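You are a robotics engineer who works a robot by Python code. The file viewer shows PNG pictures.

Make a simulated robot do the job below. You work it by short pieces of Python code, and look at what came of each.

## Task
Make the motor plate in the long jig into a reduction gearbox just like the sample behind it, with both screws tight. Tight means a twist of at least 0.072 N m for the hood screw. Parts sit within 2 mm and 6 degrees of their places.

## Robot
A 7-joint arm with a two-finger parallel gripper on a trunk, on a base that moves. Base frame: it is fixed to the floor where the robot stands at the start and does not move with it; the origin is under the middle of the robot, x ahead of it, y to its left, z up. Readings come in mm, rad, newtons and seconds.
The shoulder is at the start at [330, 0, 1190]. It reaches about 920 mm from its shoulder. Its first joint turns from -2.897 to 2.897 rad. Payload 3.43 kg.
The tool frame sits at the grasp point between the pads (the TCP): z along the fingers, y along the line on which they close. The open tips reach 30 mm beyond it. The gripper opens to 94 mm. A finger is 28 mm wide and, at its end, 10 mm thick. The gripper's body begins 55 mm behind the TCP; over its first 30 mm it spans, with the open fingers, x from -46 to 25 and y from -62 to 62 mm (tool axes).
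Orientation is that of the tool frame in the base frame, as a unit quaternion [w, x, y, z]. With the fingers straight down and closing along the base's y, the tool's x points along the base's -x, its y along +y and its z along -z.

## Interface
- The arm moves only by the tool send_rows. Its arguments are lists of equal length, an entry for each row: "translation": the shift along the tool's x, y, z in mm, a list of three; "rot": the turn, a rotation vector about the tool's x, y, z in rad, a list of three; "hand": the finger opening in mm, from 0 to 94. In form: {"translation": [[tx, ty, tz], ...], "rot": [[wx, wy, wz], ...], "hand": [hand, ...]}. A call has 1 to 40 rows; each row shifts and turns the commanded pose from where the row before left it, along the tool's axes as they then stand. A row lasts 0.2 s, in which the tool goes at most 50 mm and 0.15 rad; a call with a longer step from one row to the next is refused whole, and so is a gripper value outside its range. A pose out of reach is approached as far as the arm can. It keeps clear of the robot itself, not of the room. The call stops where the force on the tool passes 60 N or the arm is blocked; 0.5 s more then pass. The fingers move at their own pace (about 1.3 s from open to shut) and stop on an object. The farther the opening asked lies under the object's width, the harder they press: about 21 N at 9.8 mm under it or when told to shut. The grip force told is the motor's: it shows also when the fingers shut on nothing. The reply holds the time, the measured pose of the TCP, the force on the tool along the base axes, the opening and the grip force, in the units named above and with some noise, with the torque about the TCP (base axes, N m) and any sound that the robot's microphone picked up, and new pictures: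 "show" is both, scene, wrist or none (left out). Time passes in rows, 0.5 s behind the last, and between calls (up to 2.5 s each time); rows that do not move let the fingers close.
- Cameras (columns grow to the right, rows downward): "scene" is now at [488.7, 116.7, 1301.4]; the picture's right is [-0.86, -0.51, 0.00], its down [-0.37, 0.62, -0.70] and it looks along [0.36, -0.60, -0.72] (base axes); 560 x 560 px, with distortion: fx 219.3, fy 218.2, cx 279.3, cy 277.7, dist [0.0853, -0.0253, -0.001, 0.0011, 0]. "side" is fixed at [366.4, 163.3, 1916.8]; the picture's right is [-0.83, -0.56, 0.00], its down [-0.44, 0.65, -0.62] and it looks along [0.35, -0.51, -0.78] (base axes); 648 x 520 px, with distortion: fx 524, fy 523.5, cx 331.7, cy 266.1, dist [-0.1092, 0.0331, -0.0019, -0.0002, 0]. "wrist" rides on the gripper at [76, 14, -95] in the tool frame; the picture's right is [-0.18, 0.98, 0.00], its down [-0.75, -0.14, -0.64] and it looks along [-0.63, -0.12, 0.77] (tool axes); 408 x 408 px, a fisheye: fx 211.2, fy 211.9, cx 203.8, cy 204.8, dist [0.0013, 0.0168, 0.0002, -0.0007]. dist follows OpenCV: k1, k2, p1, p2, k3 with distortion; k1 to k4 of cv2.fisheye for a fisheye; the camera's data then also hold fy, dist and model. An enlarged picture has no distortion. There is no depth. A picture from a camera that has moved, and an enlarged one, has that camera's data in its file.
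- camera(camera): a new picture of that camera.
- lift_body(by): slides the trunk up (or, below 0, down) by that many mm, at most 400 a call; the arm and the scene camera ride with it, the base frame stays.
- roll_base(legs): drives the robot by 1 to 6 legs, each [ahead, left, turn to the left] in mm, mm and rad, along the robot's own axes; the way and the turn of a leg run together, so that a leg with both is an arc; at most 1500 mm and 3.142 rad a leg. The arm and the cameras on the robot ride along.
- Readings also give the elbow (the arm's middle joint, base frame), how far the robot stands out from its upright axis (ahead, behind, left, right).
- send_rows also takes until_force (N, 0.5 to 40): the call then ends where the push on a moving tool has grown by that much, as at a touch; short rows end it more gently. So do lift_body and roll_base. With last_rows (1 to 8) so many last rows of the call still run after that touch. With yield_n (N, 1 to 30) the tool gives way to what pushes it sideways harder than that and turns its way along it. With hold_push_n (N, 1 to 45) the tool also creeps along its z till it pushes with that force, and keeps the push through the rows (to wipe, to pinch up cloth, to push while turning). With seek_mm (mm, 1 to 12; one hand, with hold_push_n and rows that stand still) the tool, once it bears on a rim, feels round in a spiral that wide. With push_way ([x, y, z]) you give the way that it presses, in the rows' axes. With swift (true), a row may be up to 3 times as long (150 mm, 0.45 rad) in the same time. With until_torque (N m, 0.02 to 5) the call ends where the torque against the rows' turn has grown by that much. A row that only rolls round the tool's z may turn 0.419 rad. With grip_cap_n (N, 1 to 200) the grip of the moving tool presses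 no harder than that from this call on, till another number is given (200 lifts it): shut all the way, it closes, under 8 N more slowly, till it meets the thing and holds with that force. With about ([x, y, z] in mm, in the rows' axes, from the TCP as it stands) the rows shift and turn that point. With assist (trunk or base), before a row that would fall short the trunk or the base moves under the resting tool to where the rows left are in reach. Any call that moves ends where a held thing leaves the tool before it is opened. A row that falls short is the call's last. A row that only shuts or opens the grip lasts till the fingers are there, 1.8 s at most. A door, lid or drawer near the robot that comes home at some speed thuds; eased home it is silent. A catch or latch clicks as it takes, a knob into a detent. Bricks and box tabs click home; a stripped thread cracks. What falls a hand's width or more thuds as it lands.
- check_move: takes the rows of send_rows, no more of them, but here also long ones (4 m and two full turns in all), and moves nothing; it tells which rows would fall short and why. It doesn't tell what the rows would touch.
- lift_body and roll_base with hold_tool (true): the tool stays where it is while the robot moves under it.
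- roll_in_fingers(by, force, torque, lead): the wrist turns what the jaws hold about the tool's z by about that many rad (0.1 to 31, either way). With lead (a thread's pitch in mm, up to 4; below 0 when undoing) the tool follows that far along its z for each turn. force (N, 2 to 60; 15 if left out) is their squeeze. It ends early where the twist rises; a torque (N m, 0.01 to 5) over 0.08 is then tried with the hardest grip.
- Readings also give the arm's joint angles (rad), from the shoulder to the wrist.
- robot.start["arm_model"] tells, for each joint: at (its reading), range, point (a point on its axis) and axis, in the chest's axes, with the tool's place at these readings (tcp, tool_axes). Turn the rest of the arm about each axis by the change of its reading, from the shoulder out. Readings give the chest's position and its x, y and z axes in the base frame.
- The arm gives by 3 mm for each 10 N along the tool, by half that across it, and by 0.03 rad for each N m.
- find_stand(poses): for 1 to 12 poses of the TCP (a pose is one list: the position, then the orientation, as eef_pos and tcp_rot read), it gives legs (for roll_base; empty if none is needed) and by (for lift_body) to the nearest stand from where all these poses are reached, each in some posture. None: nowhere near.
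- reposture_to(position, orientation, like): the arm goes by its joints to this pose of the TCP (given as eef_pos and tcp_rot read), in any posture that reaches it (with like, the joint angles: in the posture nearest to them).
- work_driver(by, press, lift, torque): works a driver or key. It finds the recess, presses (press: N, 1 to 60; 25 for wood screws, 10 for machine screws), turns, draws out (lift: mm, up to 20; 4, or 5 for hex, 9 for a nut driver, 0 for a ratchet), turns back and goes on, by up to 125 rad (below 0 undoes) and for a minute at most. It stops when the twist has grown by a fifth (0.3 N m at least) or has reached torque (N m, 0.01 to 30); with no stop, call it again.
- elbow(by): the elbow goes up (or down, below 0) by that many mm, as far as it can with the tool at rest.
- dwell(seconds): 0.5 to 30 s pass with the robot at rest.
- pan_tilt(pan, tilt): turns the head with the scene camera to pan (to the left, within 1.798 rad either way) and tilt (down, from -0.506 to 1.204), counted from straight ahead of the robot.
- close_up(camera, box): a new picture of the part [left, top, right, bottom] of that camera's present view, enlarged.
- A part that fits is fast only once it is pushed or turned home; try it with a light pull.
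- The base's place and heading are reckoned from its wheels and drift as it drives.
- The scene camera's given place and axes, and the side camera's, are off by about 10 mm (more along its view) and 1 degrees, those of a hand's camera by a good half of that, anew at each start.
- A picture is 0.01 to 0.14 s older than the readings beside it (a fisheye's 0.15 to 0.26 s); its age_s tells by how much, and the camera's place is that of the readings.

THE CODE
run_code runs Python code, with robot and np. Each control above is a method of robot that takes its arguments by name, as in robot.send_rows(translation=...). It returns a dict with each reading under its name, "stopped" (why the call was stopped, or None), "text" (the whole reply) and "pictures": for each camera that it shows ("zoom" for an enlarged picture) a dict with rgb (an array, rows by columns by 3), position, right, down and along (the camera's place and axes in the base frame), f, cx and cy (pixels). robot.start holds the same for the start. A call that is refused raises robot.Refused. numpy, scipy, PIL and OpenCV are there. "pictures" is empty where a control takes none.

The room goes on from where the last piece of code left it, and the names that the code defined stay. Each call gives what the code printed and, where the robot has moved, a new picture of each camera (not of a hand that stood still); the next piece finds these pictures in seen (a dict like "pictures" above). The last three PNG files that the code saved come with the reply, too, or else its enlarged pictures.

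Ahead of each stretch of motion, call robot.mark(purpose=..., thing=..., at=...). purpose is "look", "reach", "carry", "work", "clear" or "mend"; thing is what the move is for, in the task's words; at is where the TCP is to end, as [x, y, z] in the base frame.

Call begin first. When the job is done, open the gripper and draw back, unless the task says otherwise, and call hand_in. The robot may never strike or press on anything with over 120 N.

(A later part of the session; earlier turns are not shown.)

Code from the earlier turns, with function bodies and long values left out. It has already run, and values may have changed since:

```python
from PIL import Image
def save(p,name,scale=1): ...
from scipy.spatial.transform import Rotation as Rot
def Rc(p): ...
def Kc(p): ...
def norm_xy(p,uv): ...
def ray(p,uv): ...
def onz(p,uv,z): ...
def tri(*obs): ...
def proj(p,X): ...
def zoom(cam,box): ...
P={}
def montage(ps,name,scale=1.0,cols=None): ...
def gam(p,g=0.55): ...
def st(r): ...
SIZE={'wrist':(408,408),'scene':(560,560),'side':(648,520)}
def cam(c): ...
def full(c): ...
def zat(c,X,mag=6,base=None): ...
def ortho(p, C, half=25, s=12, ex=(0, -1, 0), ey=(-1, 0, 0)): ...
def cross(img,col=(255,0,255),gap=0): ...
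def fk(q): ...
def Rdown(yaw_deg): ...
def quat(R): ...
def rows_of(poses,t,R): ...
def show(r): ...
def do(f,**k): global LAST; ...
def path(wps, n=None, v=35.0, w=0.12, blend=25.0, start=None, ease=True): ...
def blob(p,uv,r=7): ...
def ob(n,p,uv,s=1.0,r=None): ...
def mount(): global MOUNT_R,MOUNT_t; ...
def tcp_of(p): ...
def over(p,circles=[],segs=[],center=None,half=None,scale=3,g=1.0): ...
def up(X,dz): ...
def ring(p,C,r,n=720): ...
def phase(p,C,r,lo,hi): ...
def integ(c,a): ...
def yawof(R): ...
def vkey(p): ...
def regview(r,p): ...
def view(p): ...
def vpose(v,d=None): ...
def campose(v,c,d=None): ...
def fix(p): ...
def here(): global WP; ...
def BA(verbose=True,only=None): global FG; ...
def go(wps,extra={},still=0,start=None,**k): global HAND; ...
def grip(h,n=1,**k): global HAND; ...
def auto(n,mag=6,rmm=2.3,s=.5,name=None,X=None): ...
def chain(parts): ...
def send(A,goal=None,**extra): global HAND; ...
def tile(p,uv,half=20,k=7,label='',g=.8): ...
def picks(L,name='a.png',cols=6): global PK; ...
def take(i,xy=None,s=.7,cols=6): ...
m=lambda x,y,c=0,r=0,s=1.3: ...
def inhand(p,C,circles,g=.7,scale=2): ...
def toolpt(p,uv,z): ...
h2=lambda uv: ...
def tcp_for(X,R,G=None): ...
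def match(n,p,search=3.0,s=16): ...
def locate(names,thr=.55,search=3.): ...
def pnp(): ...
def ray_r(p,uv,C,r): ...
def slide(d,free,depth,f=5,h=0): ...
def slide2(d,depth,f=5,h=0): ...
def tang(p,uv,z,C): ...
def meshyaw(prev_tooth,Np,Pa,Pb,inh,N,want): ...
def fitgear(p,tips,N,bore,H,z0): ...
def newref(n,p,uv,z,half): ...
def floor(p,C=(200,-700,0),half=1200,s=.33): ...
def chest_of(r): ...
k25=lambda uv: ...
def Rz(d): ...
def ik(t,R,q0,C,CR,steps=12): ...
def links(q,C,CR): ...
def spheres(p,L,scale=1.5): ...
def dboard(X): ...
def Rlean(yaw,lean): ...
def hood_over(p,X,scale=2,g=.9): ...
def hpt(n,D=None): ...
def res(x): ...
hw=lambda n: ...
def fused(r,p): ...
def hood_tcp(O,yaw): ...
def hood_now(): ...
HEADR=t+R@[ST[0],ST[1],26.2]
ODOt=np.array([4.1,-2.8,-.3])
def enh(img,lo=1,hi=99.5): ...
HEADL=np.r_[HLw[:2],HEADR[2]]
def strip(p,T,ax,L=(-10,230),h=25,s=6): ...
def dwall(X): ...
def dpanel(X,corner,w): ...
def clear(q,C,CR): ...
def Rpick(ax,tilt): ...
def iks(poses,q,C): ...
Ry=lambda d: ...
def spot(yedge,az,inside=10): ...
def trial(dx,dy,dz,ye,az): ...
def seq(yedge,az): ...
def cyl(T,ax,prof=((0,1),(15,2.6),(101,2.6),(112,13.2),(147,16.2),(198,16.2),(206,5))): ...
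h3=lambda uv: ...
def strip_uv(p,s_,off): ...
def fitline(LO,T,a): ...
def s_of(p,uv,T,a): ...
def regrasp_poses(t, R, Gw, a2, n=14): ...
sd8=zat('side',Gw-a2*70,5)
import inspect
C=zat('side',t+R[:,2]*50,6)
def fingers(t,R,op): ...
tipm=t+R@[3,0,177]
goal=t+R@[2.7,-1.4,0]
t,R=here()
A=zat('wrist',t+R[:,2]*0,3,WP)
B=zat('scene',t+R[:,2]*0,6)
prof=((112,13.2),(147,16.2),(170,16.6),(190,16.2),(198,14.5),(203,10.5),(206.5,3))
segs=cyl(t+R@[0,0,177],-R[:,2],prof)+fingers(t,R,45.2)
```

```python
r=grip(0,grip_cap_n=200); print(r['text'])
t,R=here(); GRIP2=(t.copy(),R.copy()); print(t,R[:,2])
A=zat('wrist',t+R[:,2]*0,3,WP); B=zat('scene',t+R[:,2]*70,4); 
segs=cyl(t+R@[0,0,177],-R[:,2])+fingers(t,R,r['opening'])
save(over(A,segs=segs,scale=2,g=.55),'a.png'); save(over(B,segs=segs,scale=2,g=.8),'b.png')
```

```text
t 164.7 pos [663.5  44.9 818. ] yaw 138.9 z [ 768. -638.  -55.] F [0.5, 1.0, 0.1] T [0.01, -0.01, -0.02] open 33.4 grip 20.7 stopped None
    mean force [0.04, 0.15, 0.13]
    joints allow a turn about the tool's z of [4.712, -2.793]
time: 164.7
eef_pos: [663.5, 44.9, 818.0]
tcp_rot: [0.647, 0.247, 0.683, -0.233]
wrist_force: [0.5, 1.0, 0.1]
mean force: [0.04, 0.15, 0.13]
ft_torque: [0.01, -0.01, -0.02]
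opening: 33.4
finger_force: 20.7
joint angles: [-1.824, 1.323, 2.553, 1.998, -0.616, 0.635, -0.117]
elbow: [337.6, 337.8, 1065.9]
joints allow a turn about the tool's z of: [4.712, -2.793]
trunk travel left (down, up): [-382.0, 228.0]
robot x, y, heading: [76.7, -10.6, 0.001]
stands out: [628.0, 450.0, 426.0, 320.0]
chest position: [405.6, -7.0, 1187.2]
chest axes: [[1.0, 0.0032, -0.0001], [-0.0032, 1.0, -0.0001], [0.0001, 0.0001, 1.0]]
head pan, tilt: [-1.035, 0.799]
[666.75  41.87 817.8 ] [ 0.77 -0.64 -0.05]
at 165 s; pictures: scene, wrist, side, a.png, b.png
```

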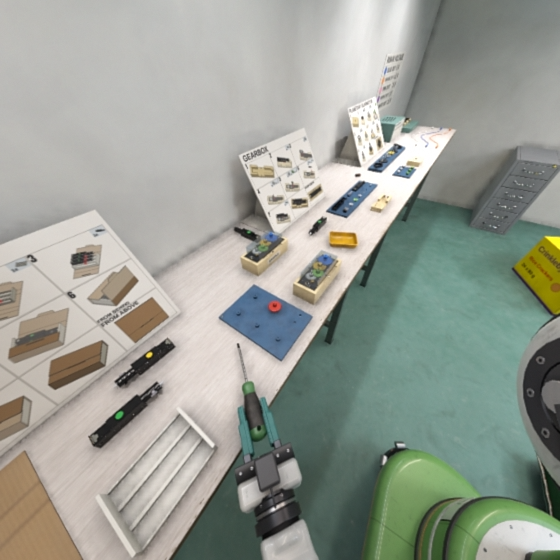

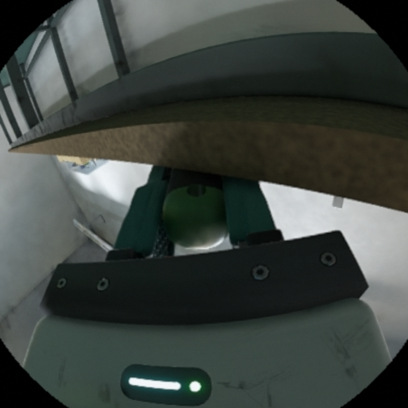

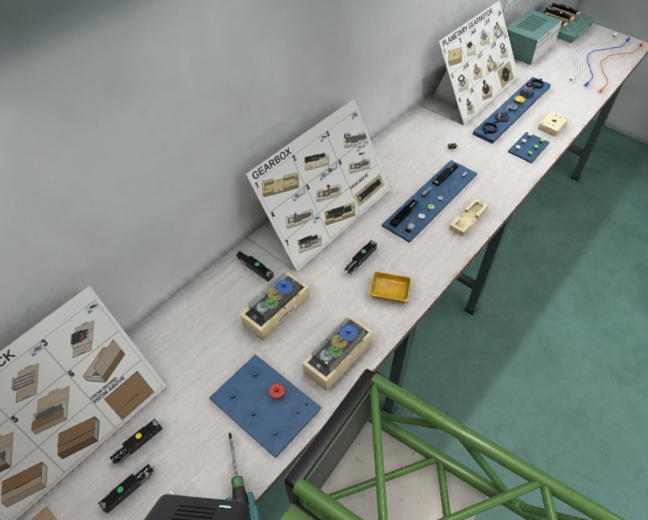

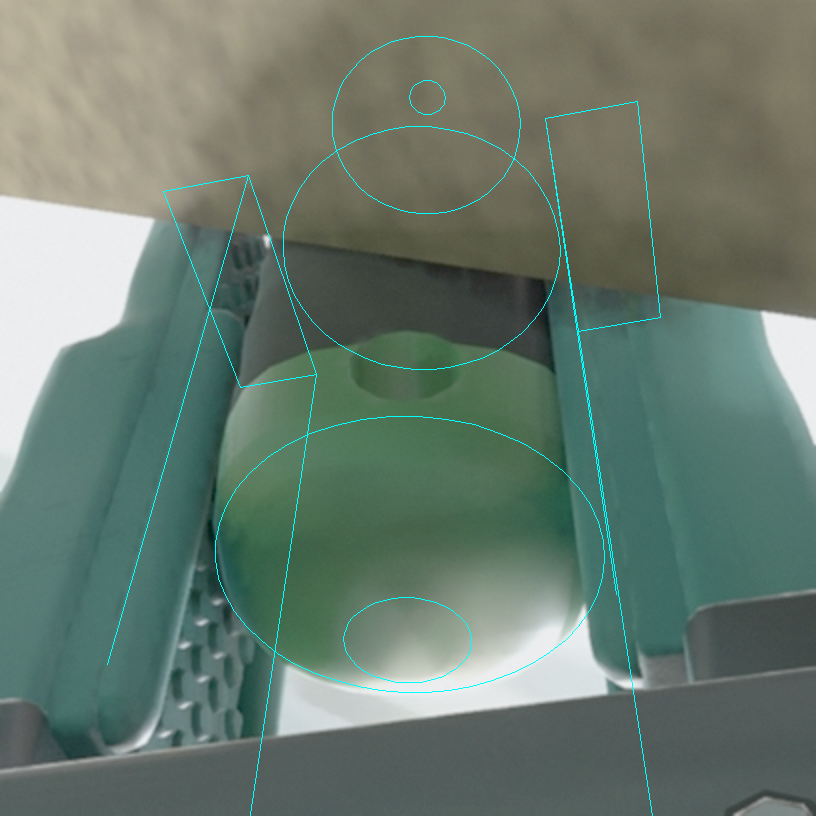

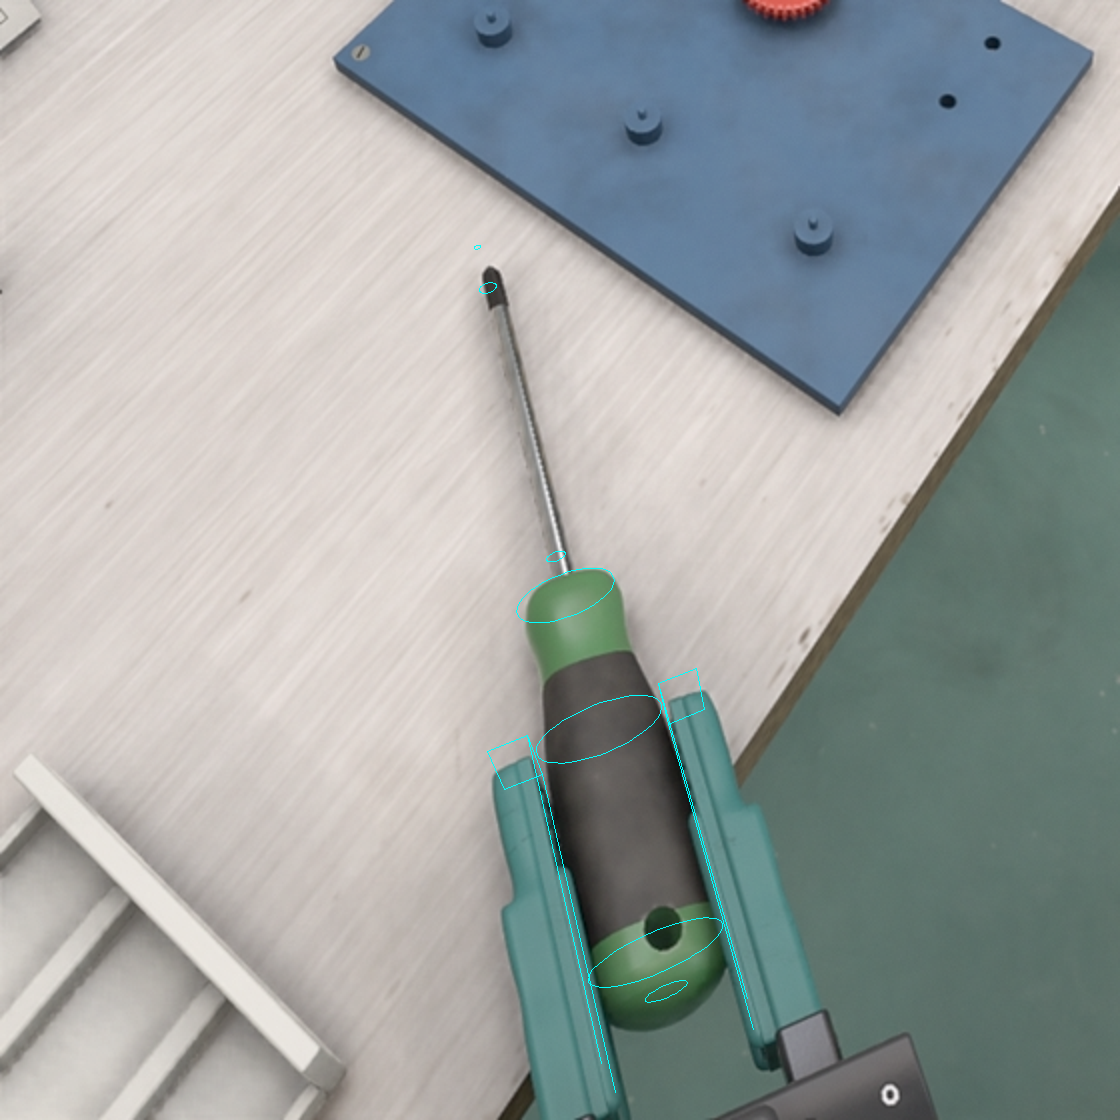

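```python
t,R=here()
Rq=R@Ry(-90)
wps=[(t+[6,-4,105],Rq@Ry(84),0),((800,-100,1025),Rlean(140,48),0),((719,-296,1074),Rdown(140),0)]
a=path(wps,start=(t,R),v=32,w=.11,blend=70)
print(len(a['rot']),max(np.linalg.norm(a['translation'],axis=1)),max(np.linalg.norm(a['rot'],axis=1)))
c=robot.check_move(**a); print(c['text'])
tt,RR=t.copy(),R.copy()
for T_,W_ in zip(a['translation'],a['rot']):
    tt=tt+RR@T_; RR=RR@Rot.from_rotvec(W_).as_matrix(); print(np.round(tt),'tip',np.round(tt+RR[:,2]*177),'cam',np.round(tt+RR@[76,14,-95]))
```

```text
21 30.528849237935784 0.1049429192554042
every row is in reach
[667.  42. 827.] tip [803. -71. 815.] cam [600. 116. 757.]
[668.  41. 844.] tip [804. -72. 830.] cam [600. 116. 776.]
[670.  40. 870.] tip [805. -72. 851.] cam [600. 116. 805.]
[674.  36. 898.] tip [809. -76. 873.] cam [602. 114. 837.]
[683.  27. 922.] tip [816. -84. 887.] cam [609. 107. 866.]
[696.  12. 941.] tip [828. -97. 895.] cam [619.  94. 892.]
[714.  -7. 956.] tip [ 842. -113.  896.] cam [635.  78. 917.]
[732. -26. 971.] tip [ 856. -130.  897.] cam [651.  60. 941.]
[750. -46. 985.] tip [ 869. -145.  899.] cam [667.  41. 965.]
[768. -66. 999.] tip [ 880. -160.  901.] cam [684.  22. 989.]
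[ 779.  -87. 1012.] tip [ 885. -175.  901.] cam [ 695.    2. 1013.]
[ 785. -109. 1023.] tip [ 882. -190.  899.] cam [ 701.  -20. 1035.]
[ 784. -132. 1032.] tip [ 871. -205.  897.] cam [ 701.  -44. 1055.]
[ 777. -156. 1039.] tip [ 854. -220.  893.] cam [ 697.  -70. 1074.]
[ 767. -180. 1045.] tip [ 831. -234.  889.] cam [ 690.  -98. 1093.]
[ 757. -205. 1051.] tip [ 808. -248.  887.] cam [ 684. -126. 1110.]
[ 747. -229. 1057.] tip [ 785. -261.  887.] cam [ 679. -155. 1127.]
[ 736. -254. 1063.] tip [ 761. -274.  889.] cam [ 675. -184. 1143.]
[ 728. -275. 1069.] tip [ 740. -285.  892.] cam [ 672. -210. 1157.]
[ 722. -289. 1072.] tip [ 726. -292.  895.] cam [ 671. -228. 1165.]
[ 719. -296. 1074.] tip [ 719. -296.  897.] cam [ 670. -236. 1169.]
at 165 s; pictures: scene, wrist, side
```

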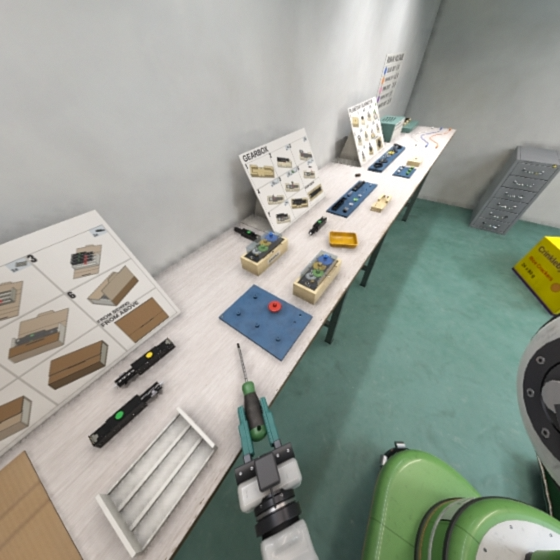

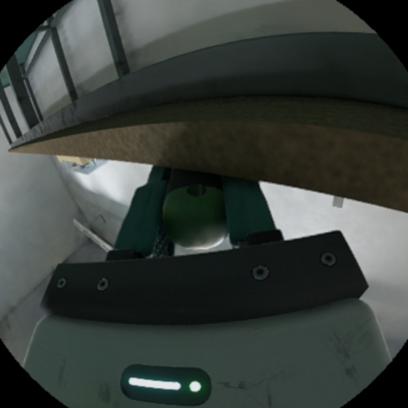

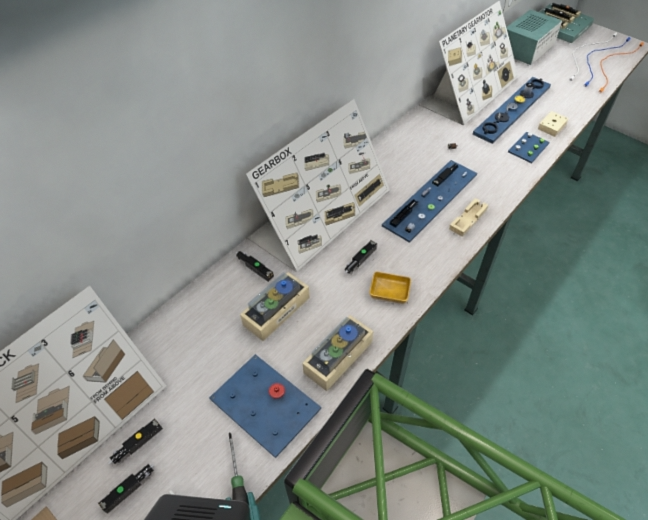

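```python
t,R=here()
wps=[(t+[6,-4,105],Rq@Ry(84),0),((800,-100,1035),Rlean(140,48),0),((719,-296,1072),Rdown(140),0)]
robot.mark(purpose='carry',thing='screwdriver to the near hood screw',at=[float(x) for x in np.array(wps[-1][0])-ODOt])
r=go(wps,v=32,w=.11,blend=70,still=2); print(r['text'])
t,R=here()
A=zat('wrist',t+R[:,2]*150,4,WP); B=zat('scene',t+R[:,2]*140,4); C=zat('side',t+R[:,2]*140,4)
segs=cyl(t+R@[0,0,177],-R[:,2])+fingers(t,R,r['opening'])
save(over(A,segs=segs,circles=[(HEADL,4.5),(HEADR,4.5)],scale=3,g=.7),'a.png'); save(over(B,segs=segs,circles=[(HEADL,4.5),(HEADR,4.5)],scale=2,g=.8),'b.png'); save(over(C,segs=segs,circles=[(HEADL,4.5),(HEADR,4.5)],scale=2,g=.8),'c.png')
```

```text
t 169.9 pos [ 715.  -294.6 1070.3] yaw 139.9 z [    3.     1. -1000.] F [-0.3, 0.7, -0.6] T [0.01, 0.02, 0.04] open 33.4 grip 20.8 stopped None
    mean force [-0.25, -0.06, -0.93]
    joints allow a turn about the tool's z of [3.84, -2.094]
   fused [ 718.4  -297.26 1070.91] yaw 139.99 z [    3.     1. -1000.]  err to goal [-0.6  -1.26 -1.09]
time: 169.9
eef_pos: [715.0, -294.6, 1070.3]
tcp_rot: [0.001, 0.343, 0.939, 0.001]
wrist_force: [-0.3, 0.7, -0.6]
mean force: [-0.25, -0.06, -0.93]
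ft_torque: [0.01, 0.02, 0.04]
opening: 33.4
finger_force: 20.8
joint angles: [-0.185, 1.648, 1.389, 1.85, -1.693, -1.724, -0.979]
elbow: [777.4, 24.6, 1219.2]
joints allow a turn about the tool's z of: [3.84, -2.094]
trunk travel left (down, up): [-382.0, 228.0]
robot x, y, heading: [76.7, -10.6, 0.001]
stands out: [780.0, 450.0, 304.0, 341.0]
chest position: [406.5, -6.8, 1186.3]
chest axes: [[1.0, 0.0032, -0.0002], [-0.0032, 1.0, 0.0], [0.0002, 0.0, 1.0]]
head pan, tilt: [-1.035, 0.799]
at 170 s; pictures: scene, wrist, side, a.png, b.png, c.png
```

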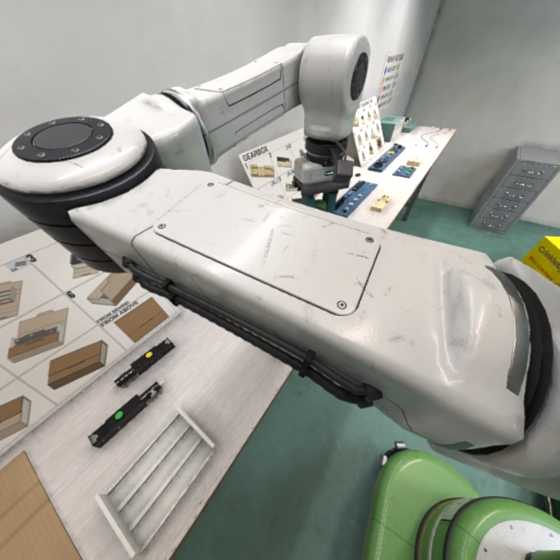

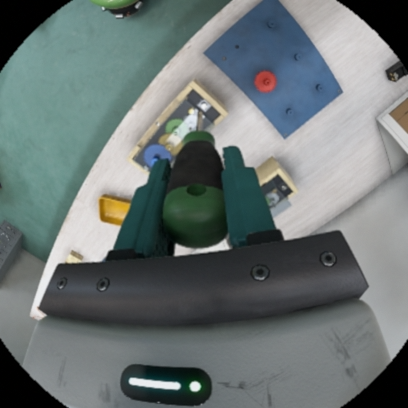

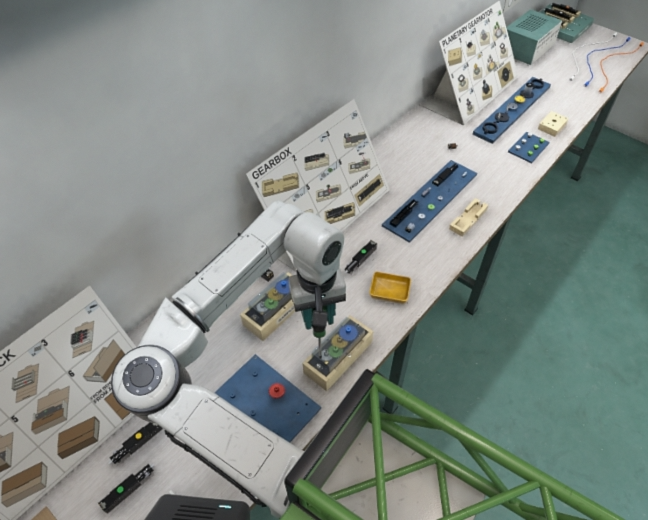

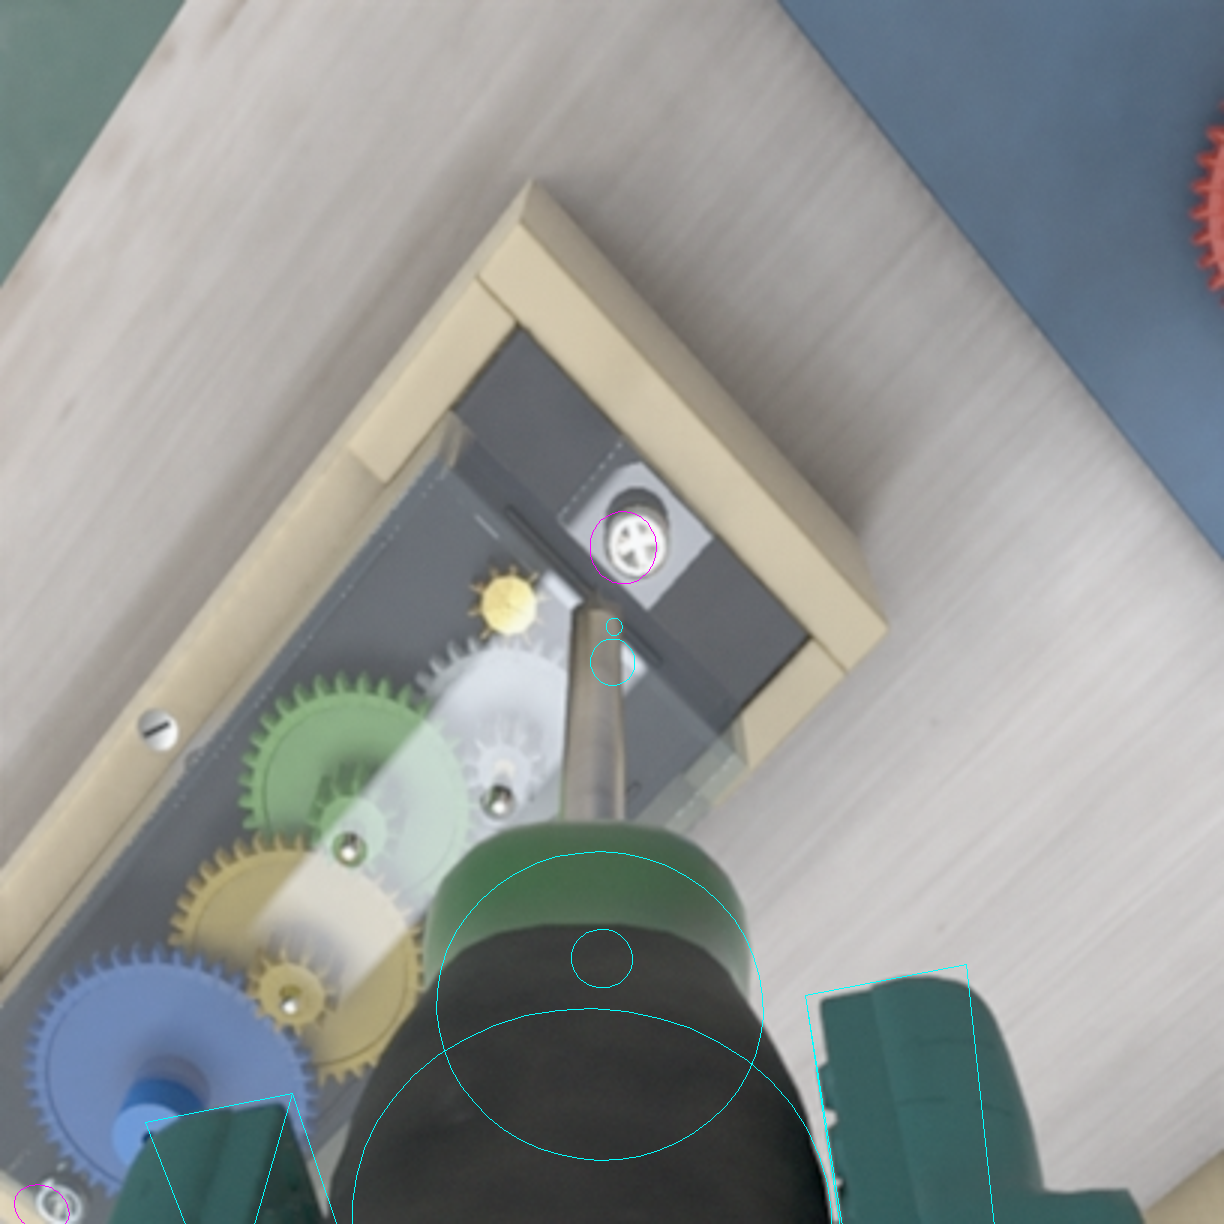

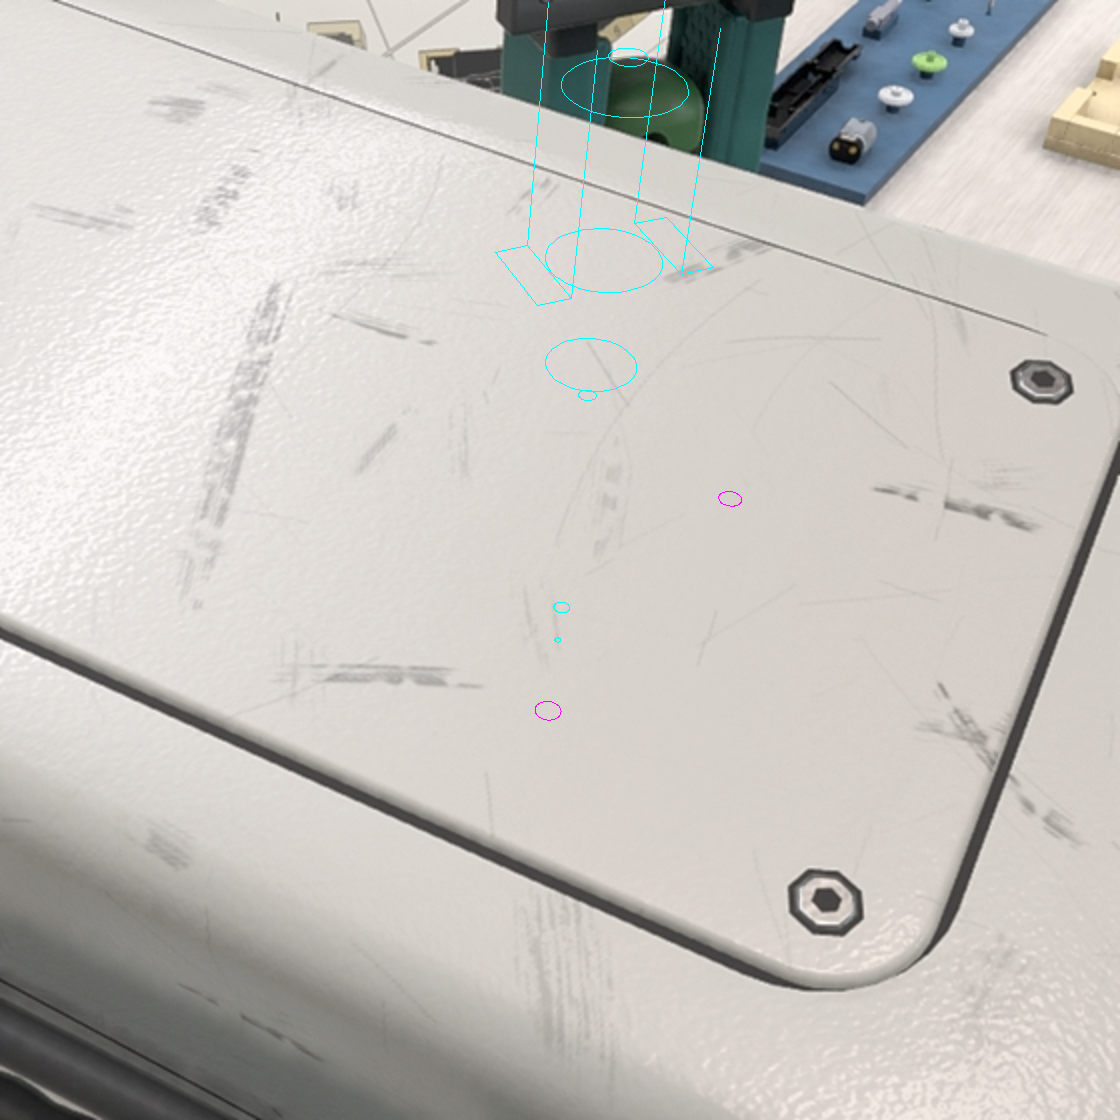

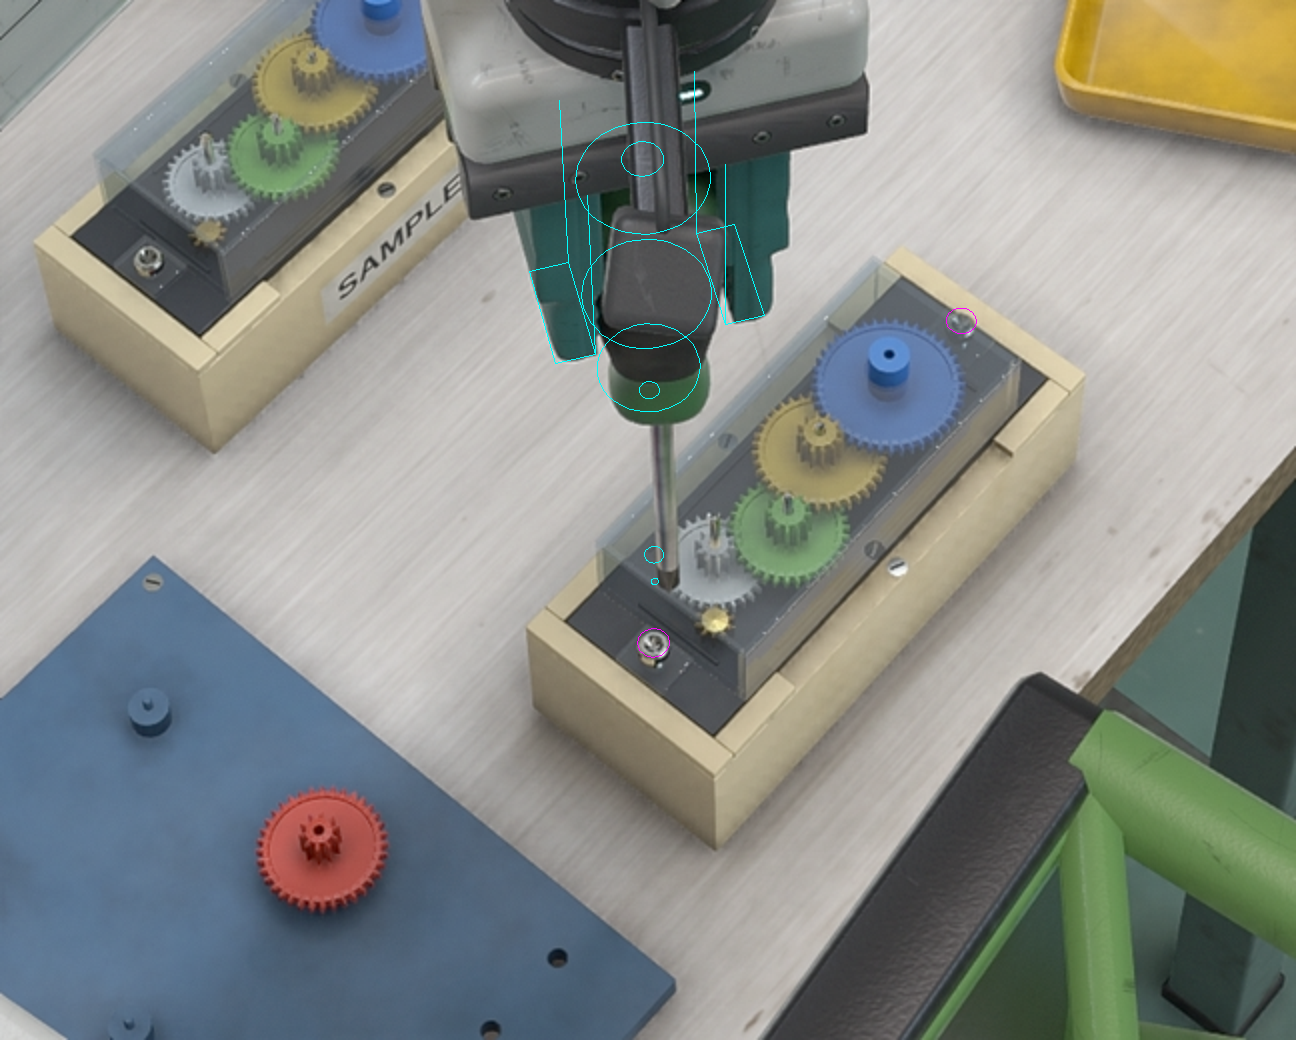

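```python
t,R=here()
def zbox(c,X,half,base=None):
    base=base or full(c); u,v=proj(fix(base),X)[0]; W,H=SIZE[c]
    p=zoom(c,[u-half,v-half*H/W,u+half,v+half*H/W]); p['cam']=c; return p
def avgz(c,X,mag,base,n=4):
    ps=[zat(c,X,mag,base) for i in range(n)]; p=dict(ps[0]); p['rgb']=np.mean([q['rgb'].astype(float) for q in ps],0).round().astype(np.uint8); return p
W1=avgz('wrist',t+R[:,2]*170,6,WP); SB=full('side'); S1=avgz('side',t+R[:,2]*170,6,SB)
def cropup(p,c,half,scale,g=.7):
    u,v=c; im=Image.fromarray(gam(p,g)).crop((u-half,v-half,u+half,v+half)).resize((2*half*scale,2*half*scale),Image.BICUBIC); return np.array(im)
save(gam(W1,.7),'a.png',3); save(cropup(S1,(324,240),150,4),'b.png')
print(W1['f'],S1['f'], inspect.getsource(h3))
```

```text
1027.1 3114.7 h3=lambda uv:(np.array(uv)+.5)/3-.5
at 170 s; pictures: a.png, b.png
```

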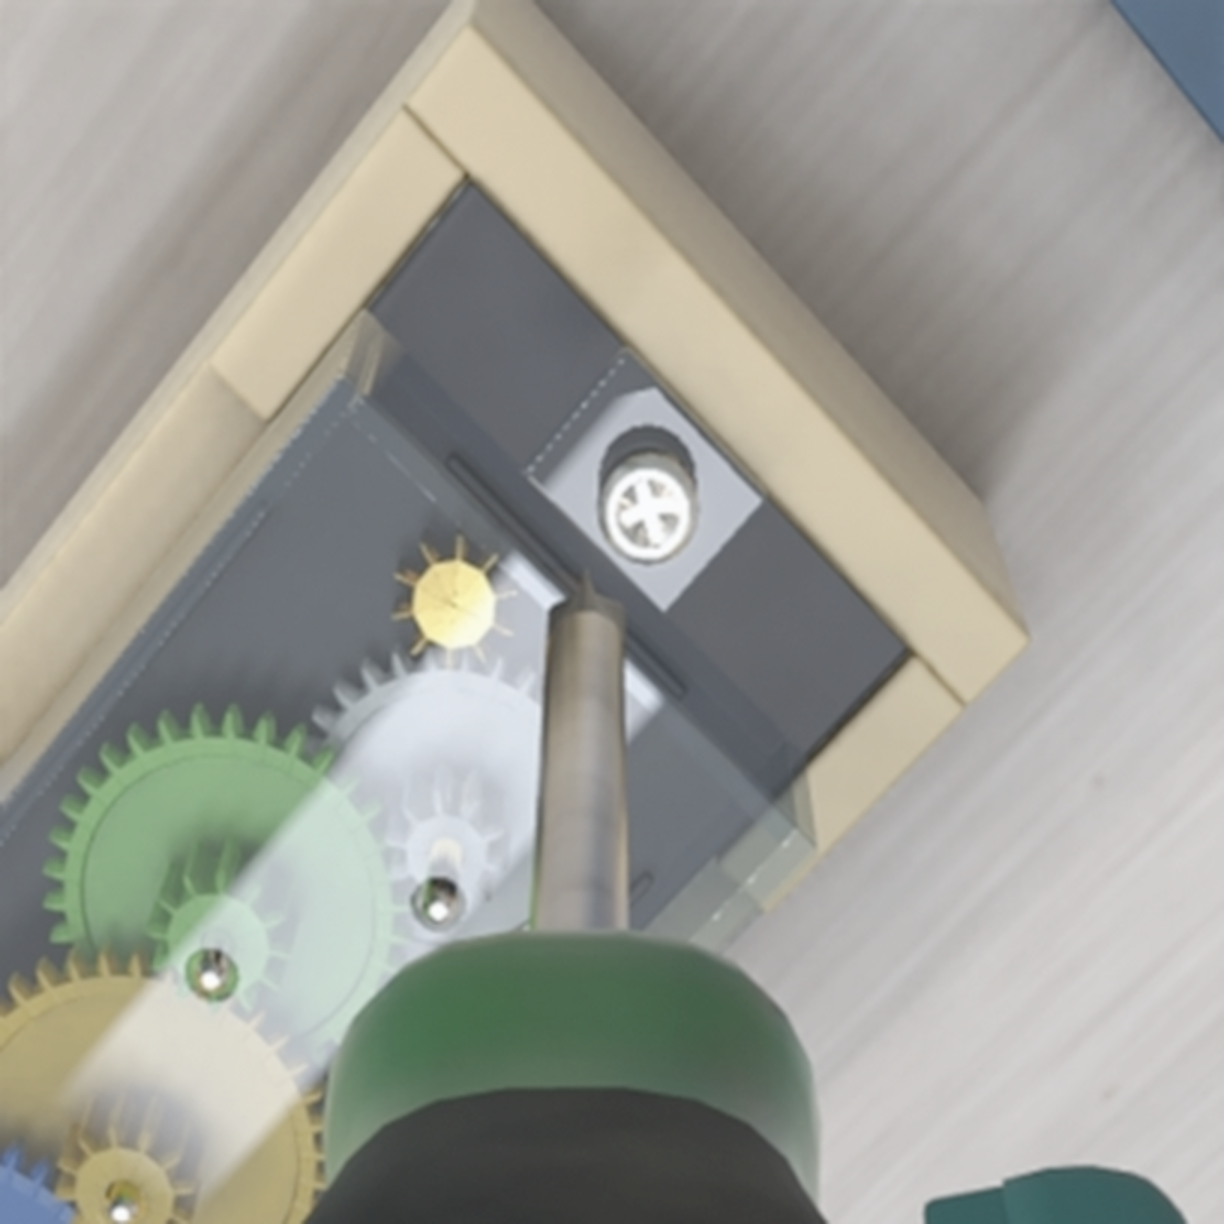

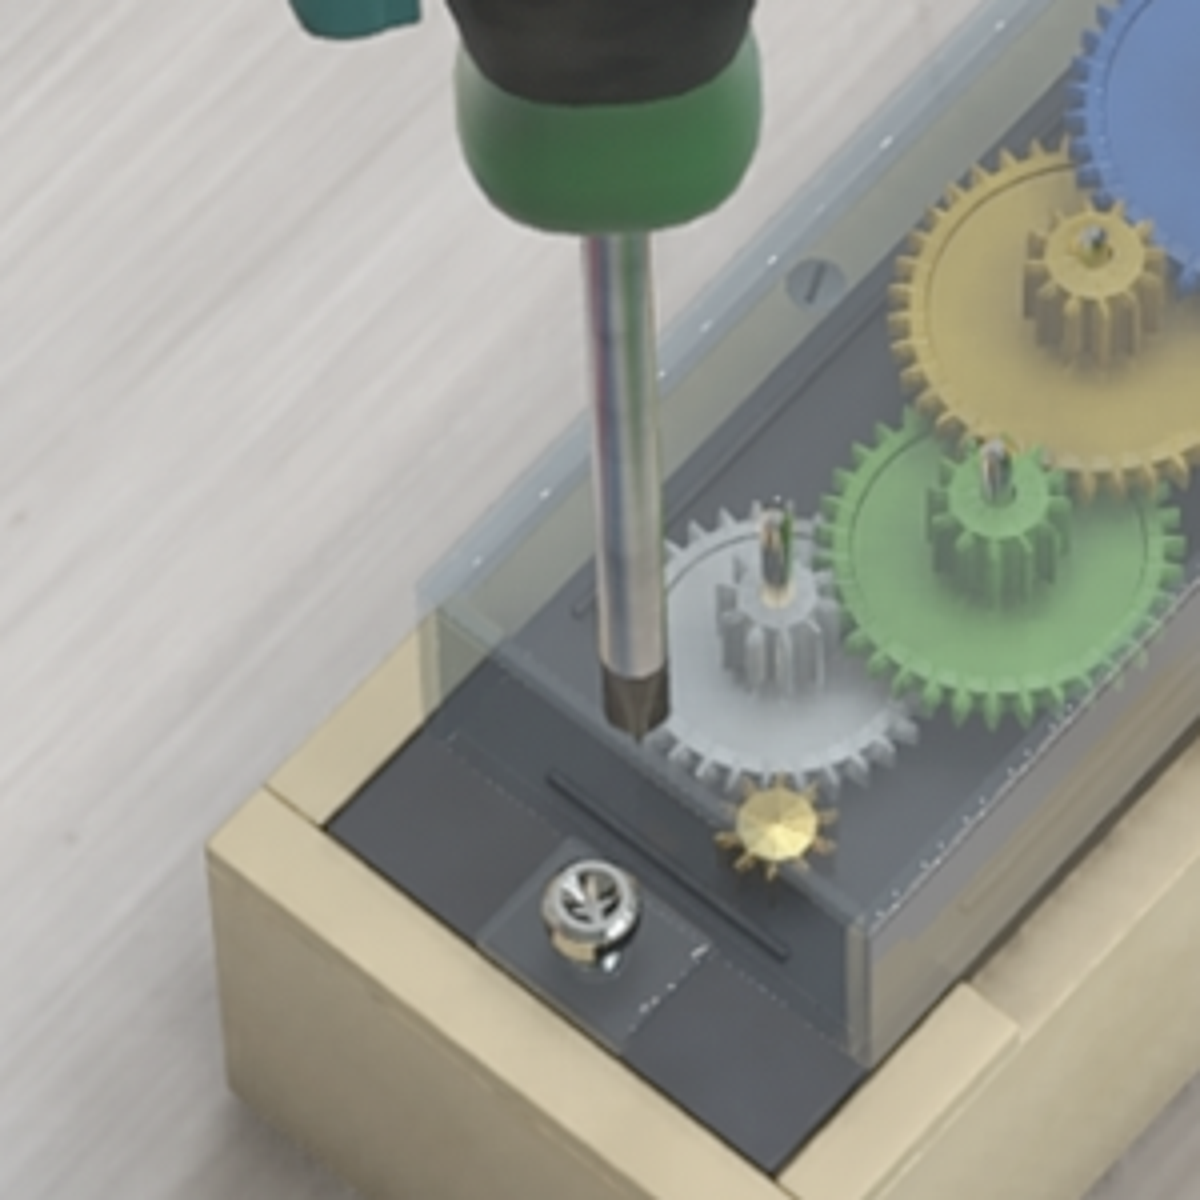

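```python
print({k:np.round(v,1).tolist() for k,v in P.items() if k in('plA','plB','plC','plD','jsF','jsN','bh','pin1','pin2','pin3','pin4') })
print(list(P.keys()))
for n in ['plA','plB','plC','plD','pin1','pin2','pin3']:
    if n in P: print(n,(proj(fix(W1),P[n])[0]+.5)*3-.5, (proj(fix(S1),P[n])[0]-[174,90]+.5)*4-.5)
view(WP)['s']=(6,6,.6,.0015,.0015,.01)
t,R=locate(['plA','plB','plC','plD','jsN','pin2'],search=5); print(t,R[:,2])
for n in ['plA','plB','plC','plD','pin1','pin2','pin3']:
    if n in P: print(n,(proj(fix(W1),P[n])[0]+.5)*3-.5)
print('head',(proj(fix(W1),HEADL)[0]+.5)*3-.5,(proj(fix(S1),HEADL)[0]-[174,90]+.5)*4-.5)
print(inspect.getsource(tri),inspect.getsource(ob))
```

```text
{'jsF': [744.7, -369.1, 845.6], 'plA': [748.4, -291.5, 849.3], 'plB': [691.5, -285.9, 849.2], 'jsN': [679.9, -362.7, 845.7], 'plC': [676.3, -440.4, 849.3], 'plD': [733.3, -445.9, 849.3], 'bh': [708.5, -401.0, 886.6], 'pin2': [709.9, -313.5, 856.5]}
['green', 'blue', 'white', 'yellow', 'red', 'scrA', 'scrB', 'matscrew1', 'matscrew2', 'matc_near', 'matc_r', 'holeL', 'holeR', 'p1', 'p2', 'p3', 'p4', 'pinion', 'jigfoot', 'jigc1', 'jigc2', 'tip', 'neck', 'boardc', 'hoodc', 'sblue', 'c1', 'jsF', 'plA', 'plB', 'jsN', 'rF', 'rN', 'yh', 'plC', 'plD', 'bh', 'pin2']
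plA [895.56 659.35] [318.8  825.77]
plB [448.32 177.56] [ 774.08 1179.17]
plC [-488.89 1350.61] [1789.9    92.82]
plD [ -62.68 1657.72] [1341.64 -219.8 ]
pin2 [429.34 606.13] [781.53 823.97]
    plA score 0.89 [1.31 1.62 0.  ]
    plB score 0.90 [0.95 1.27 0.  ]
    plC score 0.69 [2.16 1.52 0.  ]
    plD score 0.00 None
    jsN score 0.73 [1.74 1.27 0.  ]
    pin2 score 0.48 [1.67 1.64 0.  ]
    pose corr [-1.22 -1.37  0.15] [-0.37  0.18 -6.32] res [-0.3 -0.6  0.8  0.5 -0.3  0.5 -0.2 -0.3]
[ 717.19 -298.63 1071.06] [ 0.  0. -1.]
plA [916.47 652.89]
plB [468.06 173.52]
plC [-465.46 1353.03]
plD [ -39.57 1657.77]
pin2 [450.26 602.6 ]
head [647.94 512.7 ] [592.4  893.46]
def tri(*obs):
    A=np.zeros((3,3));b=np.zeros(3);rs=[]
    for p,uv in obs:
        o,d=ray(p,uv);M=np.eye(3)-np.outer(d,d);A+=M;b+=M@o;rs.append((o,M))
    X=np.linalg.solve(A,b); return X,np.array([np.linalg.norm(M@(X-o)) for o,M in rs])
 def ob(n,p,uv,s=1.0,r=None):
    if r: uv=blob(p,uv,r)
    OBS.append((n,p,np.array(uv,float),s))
at 170 s; pictures: 766_zoom.png, 767_zoom.png, 768_zoom.png
```

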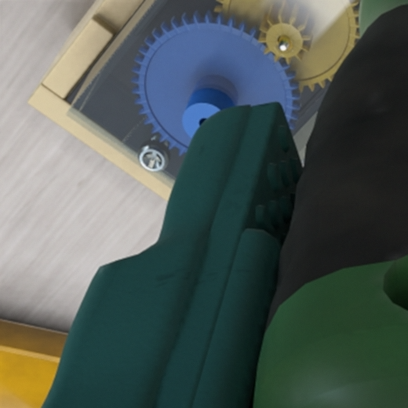

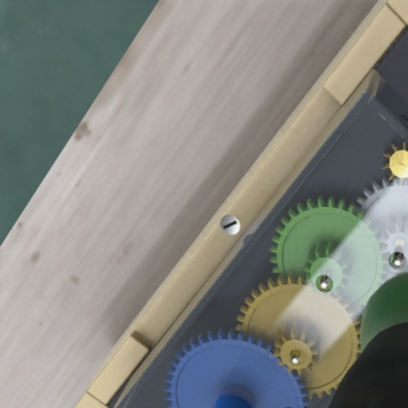

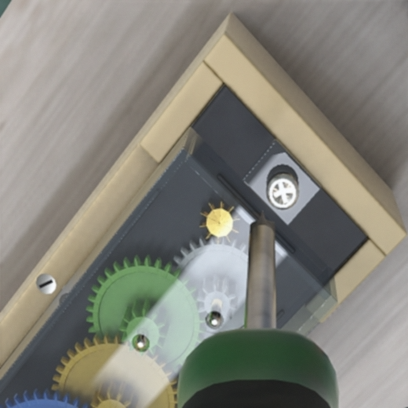

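```python
s4=lambda uv:(np.array(uv)+.5)/4-.5+[174,90]
X,e=tri((fix(W1),h3((587,646))),(fix(S1),s4((633,650)))); print('ring',X,e,R.T@(X-t))
for z in (158,160,162,164): print(z,toolpt(W1,h3((587,646)),z))
# planes of shaft
def pl(p,a,b):
    o,d1=ray(fix(p),a); _,d2=ray(fix(p),b); n=np.cross(d1,d2); return n/np.linalg.norm(n)
n1=pl(W1,h3((587,646)),h3((580,925))); n2=pl(S1,s4((633,650)),s4((616,238)))
d=np.cross(n1,n2); d/=np.linalg.norm(d); d*=np.sign(d@R[:,2]); print('axis tool',R.T@d*1000, 'angle between planes',np.degrees(np.arccos(abs(n1@n2))))
save(cropup(W1,(196,225),60,10,.6),'a.png')
save(gam(sd8,.8),'b.png',2)
```

```text
ring [ 714.17 -296.81  910.03] [0.13 0.13] [  3.83  -0.94 161.02]
158 [  4.62  -0.85 158.  ]
160 [  4.11  -1.   160.  ]
162 [  3.6   -1.14 162.  ]
164 [  3.09  -1.29 164.  ]
axis tool [ 57.53   4.2  998.33] angle between planes 1.6319927301403123
at 170 s; pictures: a.png, b.png
```

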